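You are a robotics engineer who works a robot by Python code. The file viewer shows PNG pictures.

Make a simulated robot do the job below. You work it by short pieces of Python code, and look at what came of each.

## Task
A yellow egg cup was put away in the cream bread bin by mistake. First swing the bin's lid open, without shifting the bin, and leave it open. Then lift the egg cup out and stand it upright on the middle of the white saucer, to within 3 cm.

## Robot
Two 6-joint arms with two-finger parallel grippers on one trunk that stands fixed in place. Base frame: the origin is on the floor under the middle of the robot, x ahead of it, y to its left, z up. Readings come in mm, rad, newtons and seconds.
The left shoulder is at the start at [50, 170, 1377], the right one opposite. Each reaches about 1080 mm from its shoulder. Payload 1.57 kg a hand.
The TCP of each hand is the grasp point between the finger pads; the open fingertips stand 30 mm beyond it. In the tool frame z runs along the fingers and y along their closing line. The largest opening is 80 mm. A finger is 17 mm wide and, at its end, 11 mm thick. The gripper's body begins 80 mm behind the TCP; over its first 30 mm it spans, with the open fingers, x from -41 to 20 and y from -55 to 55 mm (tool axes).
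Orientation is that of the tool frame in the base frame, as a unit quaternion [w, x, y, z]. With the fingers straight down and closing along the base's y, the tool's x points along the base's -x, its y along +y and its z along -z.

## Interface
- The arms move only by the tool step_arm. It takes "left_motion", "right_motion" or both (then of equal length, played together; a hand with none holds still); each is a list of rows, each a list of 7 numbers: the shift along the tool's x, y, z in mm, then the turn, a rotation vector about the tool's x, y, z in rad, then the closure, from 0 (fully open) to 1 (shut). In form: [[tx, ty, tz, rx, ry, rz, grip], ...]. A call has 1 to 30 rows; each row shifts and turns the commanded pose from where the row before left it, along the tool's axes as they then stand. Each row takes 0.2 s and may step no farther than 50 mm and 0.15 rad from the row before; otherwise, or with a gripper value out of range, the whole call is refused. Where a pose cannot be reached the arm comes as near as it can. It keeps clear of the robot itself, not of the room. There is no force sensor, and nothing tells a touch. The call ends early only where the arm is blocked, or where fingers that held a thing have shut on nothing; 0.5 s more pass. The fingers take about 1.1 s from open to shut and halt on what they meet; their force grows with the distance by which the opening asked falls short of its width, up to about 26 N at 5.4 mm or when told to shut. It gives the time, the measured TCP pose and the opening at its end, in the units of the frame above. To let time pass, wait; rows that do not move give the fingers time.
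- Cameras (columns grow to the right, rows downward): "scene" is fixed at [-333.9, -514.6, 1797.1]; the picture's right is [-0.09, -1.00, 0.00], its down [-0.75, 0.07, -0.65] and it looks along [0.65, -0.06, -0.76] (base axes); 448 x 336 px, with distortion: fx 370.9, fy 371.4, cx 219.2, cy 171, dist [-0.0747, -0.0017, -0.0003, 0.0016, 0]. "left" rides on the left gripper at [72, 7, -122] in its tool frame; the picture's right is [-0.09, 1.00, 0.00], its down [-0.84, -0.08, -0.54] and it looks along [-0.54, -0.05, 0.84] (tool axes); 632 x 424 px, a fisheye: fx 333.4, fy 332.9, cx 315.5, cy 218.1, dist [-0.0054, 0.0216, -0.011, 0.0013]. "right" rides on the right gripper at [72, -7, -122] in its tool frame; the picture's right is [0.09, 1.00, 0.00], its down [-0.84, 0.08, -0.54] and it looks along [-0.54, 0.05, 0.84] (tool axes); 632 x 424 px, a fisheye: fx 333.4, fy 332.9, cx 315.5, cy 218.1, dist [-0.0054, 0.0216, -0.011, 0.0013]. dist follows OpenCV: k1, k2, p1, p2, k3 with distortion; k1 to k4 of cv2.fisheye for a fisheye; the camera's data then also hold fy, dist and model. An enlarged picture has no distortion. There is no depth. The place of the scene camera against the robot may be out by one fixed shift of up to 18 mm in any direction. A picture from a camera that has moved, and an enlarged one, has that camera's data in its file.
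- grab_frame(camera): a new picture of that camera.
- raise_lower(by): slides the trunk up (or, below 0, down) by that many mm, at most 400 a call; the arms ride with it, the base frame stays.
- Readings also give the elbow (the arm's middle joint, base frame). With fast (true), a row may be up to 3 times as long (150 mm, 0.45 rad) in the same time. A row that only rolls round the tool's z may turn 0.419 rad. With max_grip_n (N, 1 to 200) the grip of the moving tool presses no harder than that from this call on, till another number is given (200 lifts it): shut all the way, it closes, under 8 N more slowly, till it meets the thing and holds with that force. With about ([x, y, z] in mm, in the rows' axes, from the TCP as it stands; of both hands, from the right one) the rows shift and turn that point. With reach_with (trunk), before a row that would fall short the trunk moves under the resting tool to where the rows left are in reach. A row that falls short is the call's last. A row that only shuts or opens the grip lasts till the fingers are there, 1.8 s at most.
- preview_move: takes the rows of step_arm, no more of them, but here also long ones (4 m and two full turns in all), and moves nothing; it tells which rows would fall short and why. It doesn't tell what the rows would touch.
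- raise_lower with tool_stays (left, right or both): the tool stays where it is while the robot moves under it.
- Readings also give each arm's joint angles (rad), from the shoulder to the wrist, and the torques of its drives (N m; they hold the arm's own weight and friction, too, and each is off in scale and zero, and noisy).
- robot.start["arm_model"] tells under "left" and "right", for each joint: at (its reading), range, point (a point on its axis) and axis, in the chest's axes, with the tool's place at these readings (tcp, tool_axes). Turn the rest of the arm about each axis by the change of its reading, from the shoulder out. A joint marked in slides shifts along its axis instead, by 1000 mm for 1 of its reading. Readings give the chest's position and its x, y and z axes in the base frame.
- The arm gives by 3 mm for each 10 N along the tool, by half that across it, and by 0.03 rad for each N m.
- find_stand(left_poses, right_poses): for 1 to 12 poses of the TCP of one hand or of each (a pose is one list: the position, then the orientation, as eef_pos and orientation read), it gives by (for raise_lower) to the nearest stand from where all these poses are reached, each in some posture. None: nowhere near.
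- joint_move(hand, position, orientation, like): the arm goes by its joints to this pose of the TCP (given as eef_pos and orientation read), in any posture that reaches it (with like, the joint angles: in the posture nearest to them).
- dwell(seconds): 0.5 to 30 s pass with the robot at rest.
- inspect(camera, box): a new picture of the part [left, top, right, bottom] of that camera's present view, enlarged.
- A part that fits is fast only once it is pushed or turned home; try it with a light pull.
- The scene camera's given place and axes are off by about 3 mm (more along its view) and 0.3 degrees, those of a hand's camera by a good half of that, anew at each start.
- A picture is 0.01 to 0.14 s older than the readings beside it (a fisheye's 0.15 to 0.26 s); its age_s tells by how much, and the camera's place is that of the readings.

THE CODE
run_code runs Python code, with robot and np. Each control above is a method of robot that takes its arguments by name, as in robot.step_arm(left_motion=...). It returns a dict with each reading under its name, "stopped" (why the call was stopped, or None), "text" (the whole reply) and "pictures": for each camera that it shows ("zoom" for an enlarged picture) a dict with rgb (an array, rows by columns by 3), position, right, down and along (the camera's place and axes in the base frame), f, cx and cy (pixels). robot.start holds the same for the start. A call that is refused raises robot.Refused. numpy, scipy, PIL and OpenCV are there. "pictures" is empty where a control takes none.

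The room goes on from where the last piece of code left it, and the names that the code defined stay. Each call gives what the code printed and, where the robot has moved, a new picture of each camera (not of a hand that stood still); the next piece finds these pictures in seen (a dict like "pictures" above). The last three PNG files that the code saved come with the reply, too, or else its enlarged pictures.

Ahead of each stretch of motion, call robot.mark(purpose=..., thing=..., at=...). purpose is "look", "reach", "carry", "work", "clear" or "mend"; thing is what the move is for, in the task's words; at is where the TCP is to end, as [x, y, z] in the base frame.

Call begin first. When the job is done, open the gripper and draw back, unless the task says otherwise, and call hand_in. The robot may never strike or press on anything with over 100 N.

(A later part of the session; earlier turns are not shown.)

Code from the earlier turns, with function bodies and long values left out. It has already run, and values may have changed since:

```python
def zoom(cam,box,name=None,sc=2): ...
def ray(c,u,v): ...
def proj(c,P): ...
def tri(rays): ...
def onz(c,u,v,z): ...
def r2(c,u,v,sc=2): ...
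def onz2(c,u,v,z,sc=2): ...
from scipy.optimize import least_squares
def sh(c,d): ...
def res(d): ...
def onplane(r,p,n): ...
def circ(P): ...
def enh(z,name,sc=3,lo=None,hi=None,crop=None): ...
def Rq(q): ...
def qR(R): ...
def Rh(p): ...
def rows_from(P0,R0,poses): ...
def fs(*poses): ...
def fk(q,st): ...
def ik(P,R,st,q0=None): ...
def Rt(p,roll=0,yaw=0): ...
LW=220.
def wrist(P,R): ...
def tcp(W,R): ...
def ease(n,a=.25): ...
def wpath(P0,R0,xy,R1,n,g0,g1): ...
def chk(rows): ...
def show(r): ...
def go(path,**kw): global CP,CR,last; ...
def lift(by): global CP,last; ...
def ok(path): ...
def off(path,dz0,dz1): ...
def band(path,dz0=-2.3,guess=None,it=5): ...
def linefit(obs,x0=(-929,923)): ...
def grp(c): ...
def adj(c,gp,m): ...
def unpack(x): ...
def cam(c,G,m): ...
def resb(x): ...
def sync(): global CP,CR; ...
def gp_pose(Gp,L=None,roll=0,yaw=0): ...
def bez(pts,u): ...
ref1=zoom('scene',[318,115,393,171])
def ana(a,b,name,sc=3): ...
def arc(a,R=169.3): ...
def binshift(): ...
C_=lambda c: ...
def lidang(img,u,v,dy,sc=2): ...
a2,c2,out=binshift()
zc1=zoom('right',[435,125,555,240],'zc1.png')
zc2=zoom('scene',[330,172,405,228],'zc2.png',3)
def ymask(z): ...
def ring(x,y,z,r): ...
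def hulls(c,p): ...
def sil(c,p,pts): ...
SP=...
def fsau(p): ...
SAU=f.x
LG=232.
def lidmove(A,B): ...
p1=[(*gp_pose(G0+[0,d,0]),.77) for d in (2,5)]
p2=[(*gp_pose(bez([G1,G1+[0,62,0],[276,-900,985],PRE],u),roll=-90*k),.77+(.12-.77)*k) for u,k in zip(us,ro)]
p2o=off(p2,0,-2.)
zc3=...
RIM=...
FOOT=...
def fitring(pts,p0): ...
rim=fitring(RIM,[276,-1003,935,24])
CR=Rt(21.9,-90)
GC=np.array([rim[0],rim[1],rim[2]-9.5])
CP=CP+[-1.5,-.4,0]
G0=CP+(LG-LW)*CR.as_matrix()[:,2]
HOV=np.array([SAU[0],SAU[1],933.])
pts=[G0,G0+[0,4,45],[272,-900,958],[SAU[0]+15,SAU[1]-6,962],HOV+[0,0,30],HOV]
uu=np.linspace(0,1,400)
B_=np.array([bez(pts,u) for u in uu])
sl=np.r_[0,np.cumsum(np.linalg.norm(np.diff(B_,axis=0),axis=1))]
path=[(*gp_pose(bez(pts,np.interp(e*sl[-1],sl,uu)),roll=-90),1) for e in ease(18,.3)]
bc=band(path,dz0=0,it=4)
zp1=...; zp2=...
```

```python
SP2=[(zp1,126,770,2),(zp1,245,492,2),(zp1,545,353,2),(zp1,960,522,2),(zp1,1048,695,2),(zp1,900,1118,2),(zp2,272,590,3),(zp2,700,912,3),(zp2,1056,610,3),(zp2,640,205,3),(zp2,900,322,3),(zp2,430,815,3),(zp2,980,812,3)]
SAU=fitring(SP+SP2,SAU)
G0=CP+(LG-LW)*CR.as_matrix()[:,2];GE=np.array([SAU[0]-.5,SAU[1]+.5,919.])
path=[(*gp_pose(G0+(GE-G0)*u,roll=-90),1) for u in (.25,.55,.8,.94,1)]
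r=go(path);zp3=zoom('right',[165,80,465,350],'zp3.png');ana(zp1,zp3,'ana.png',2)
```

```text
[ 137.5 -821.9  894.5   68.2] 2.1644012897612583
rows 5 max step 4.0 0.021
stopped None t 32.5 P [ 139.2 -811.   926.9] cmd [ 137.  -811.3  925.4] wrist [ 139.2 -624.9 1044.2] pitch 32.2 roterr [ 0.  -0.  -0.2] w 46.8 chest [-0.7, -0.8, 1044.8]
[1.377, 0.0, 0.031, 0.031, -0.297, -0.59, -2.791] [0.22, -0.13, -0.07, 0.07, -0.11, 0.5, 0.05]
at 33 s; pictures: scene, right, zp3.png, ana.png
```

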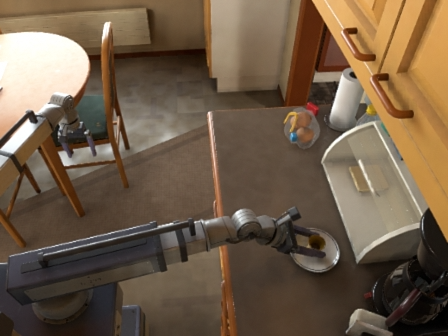

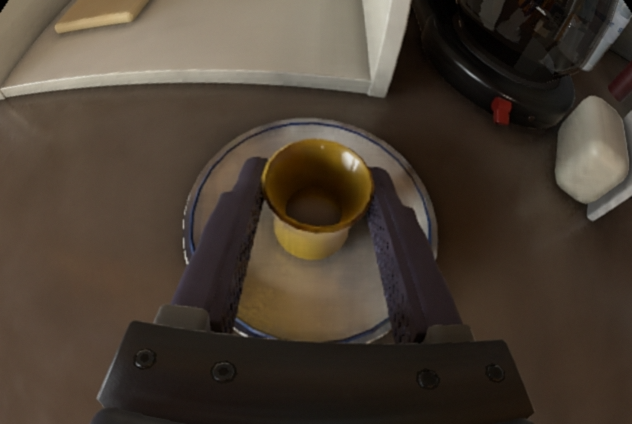

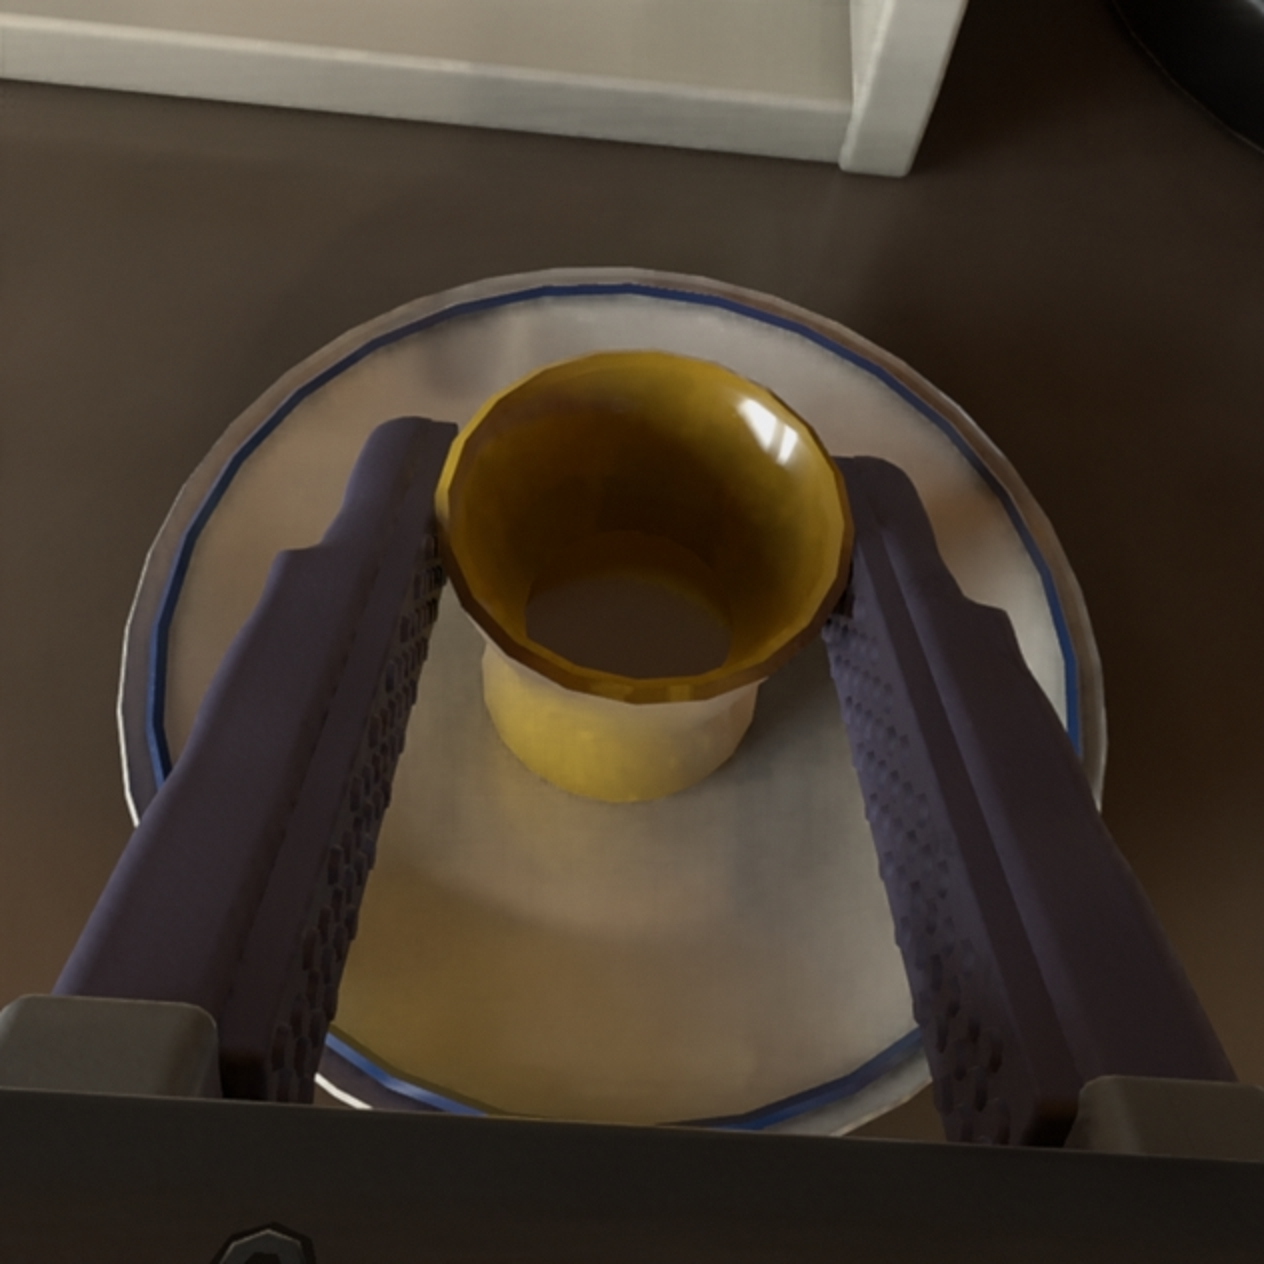

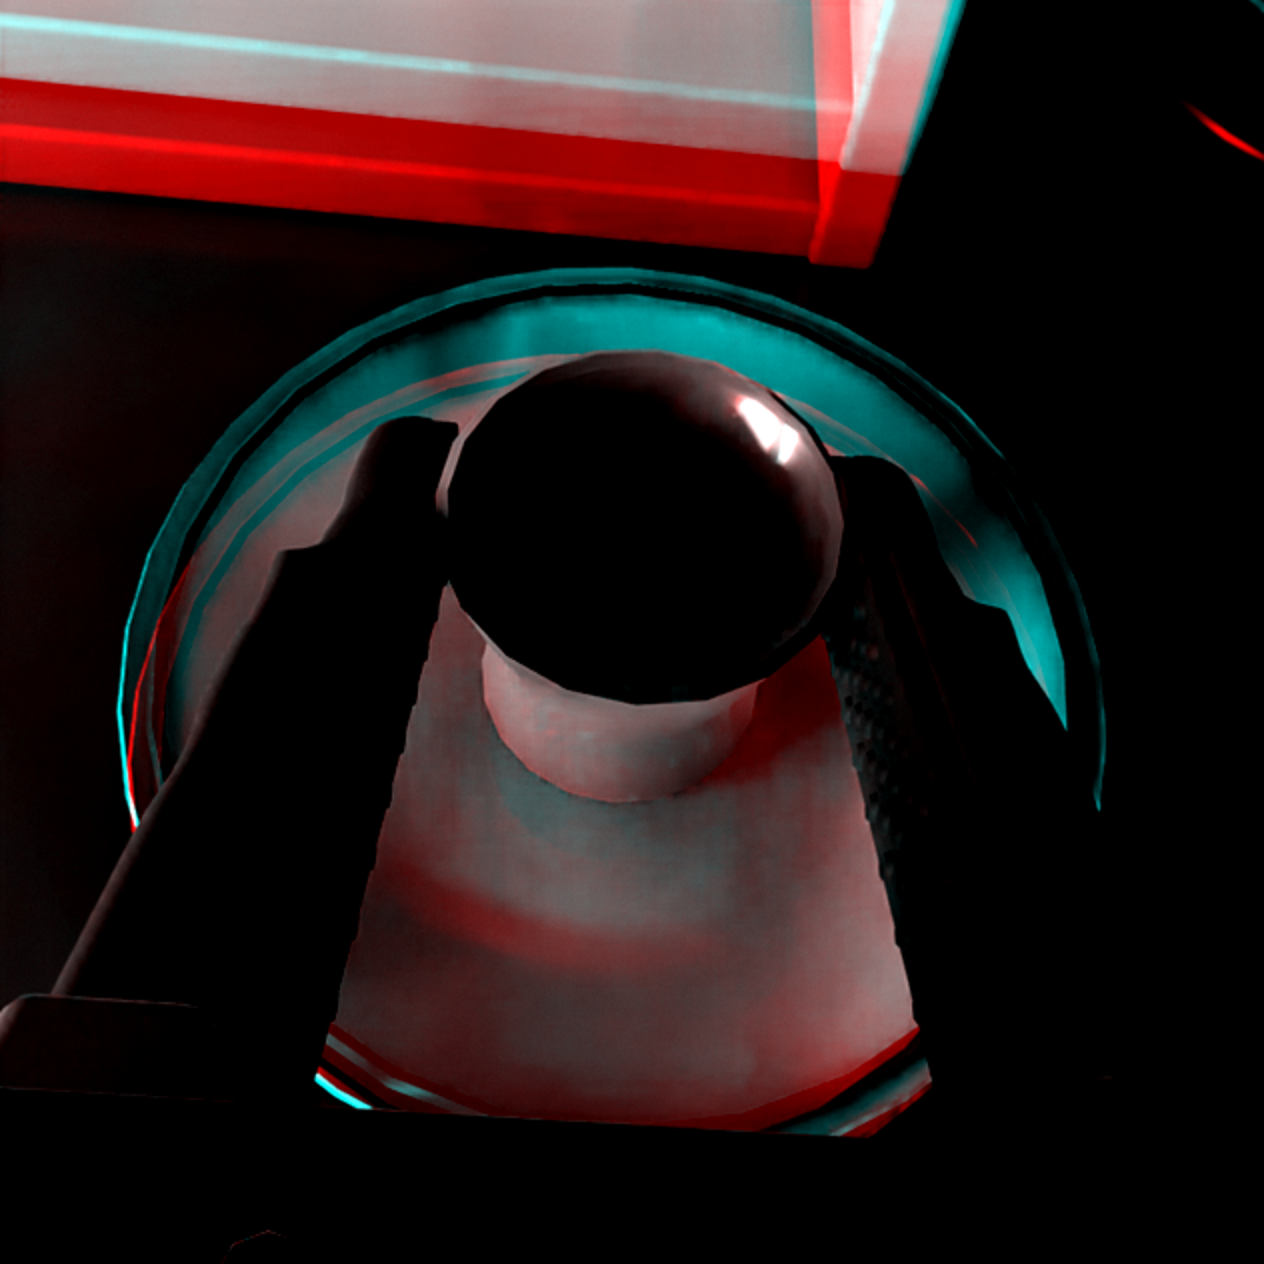

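```python
r=go([(*gp_pose(GE+[0,0,-d],roll=-90),1) for d in (1.5,2.5)])
tq=r['right_joint torques'][5];print('wrist torque',tq)
G0=CP+(LG-LW)*CR.as_matrix()[:,2];GEND=np.array([SAU[0]+20,-812,1030.])
pts=[G0,G0+[0,22,22],[SAU[0],-795,985],GEND]
pclear=[(CP,CR,.08)]+[(*gp_pose(bez(pts,u),roll=-90),.08*(1-min(1,2*u))) for u in ease(11,.3)]
print([round(float(np.hypot(*(wrist(p[0],p[1])[:2]-[50,-170])))) for p in pclear],ok(pclear))
if tq<.3 and ok(pclear):
    robot.mark(purpose='clear',thing='yellow egg cup',at=[float(v) for v in pclear[-1][0]])
    r=go(pclear);print([l for l in r['text'].split('\n') if 'reach' in l])
    a5,c5,out=binshift();print('lid moved px',lidmove(a2,a5))
    zq=zoom('scene',[275,215,355,277],'zq.png',3);zo=zoom('scene',[270,95,448,285],'zo.png',3)
```

```text
rows 2 max step 1.4 0.008
stopped None t 33.7 P [ 138.2 -811.6  924.6] cmd [ 137.  -811.4  923. ] wrist [ 138.2 -626.7 1043.8] pitch 32.8 roterr [ 0.   0.1 -0.2] w 45.9 chest [-0.7, -0.5, 1044.8]
[1.381, 0.0, 0.031, 0.031, -0.284, -0.599, -2.805] [0.8, -0.17, 0.72, 0.86, -0.03, -0.08, -0.01]
wrist torque -0.08
[465, 463, 457, 447, 436, 427, 420, 417, 418, 420, 423, 424] True
rows 12 max step 16.9 0.075
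stopped None t 37.9 P [ 157.9 -800.5 1030.9] cmd [ 157.5 -800.  1030.6] wrist [ 156.8 -580.9 1043.4] pitch 3.3 roterr [ 0.3 -0.2 -0.2] w 79.9 chest [-0.7, -0.9, 1044.7]
[1.312, 0.0, 0.012, 0.012, -1.351, -0.262, -1.785] [0.52, -0.16, 0.13, -0.21, -0.16, 0.16, -0.02]
[]
bin shift px (0.6mm each) [(-15, 0, 0.99), (-17, 0, 0.98), (-18, 0, 0.98)]
lid moved px (-2, 1, 0.98)
at 38 s; pictures: scene, right, zq.png, zo.png
```

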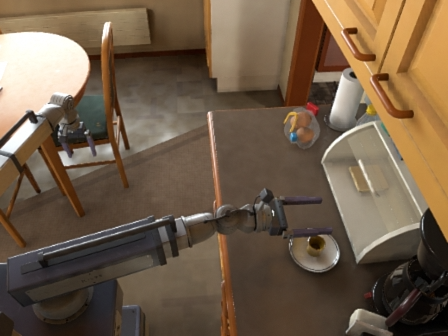

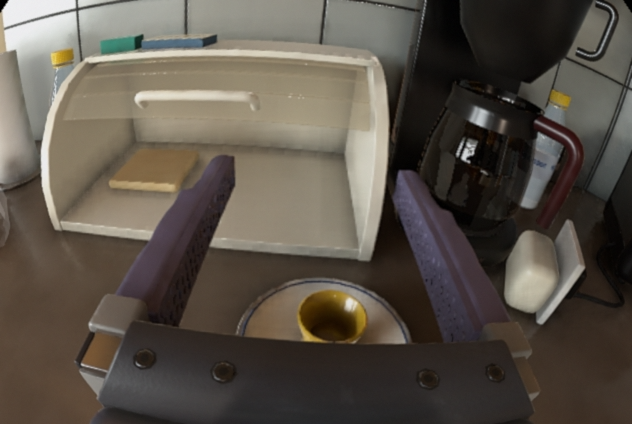

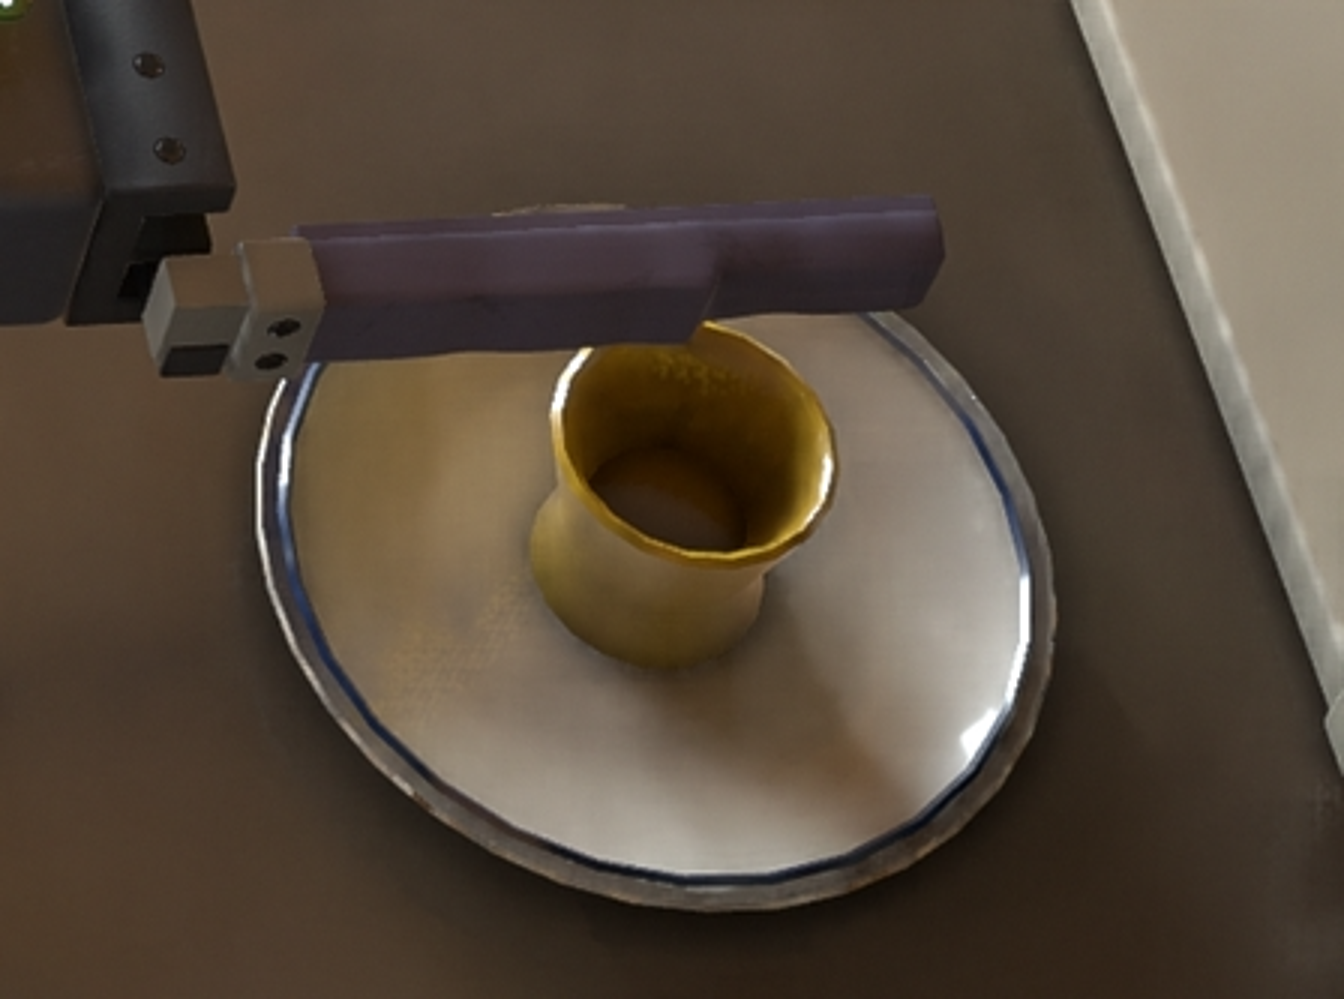

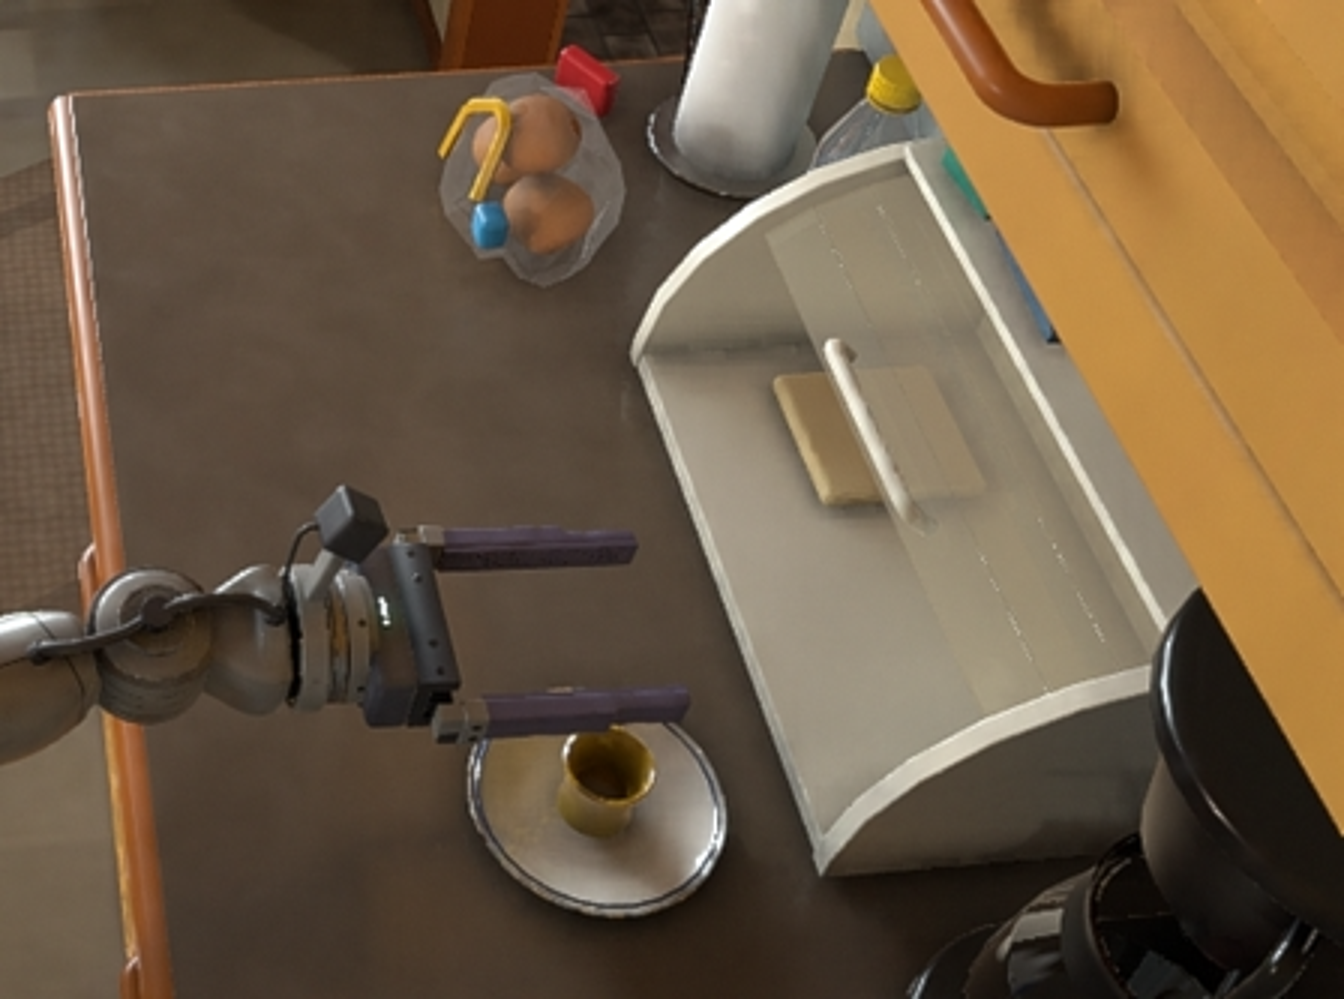

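```python
pts=[(530,552),(560,620),(665,667),(740,638),(765,595),(540,510)]
f=least_squares(lambda p:[np.hypot(*(onz2(C_(zq),u,v,887,3)[:2]-p))-20.3 for u,v in pts],[137,-822]);print('foot',f.x,f.fun)
pts=[(254,490),(272,590),(430,815),(700,912),(980,812),(1056,610),(900,322),(560,201)]
g=least_squares(lambda p:[np.hypot(*(onz2(C_(zq),u,v,894.5,3)[:2]-p[:2]))-p[2] for u,v in pts],[137,-822,68]);print('saucer',g.x,'offset',np.linalg.norm(f.x-g.x[:2]))
d=onz2(C_(a5),698-34,90,1057)-onz2(C_(ref1),698,90,1057);print('bin shift',d,'lid',lidang(a5,344,291,d[1]))
zz=zoom('right',[20,10,420,290],'zz.png')
```

```text
foot [ 138.1 -822.9] [-0.   0.2 -0.1 -0.4 -0.  -0.4]
saucer [ 137.7 -822.1   68.2] offset 0.8962403593621788
bin shift [0.8 8.7 0. ] lid (array([ 445.7, -986.5,  999.3]), np.float64(43.71273155883934))
at 38 s; pictures: zz.png
```

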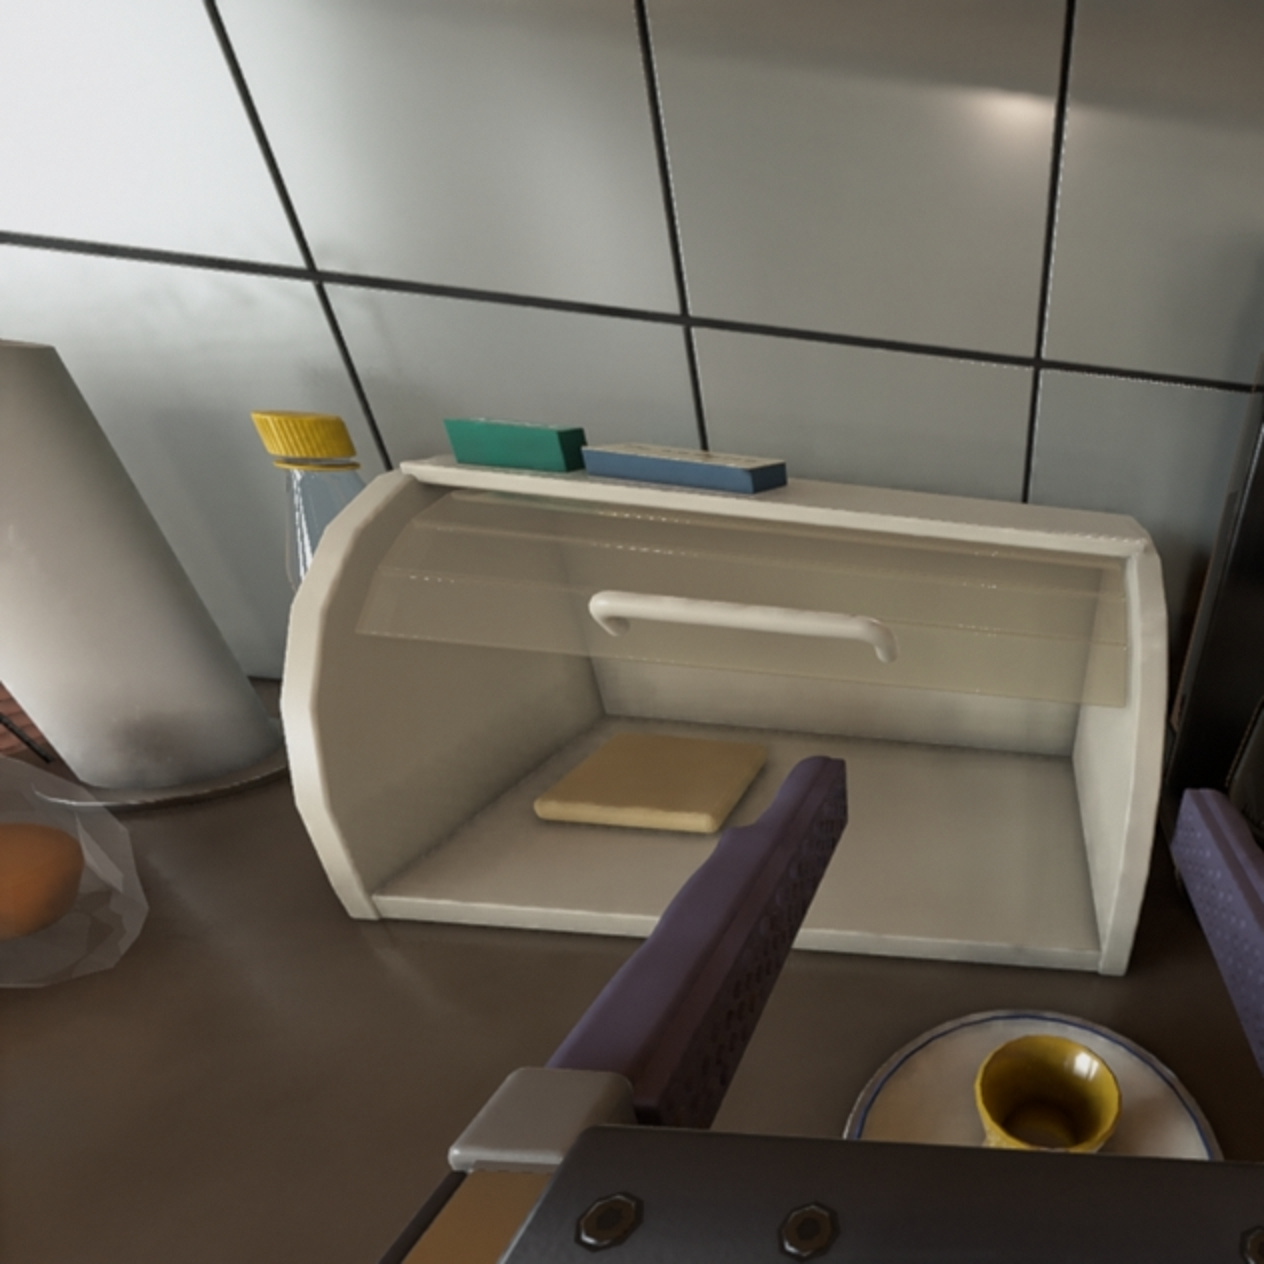

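Request:
hand_in()

```text
Handed in.
```

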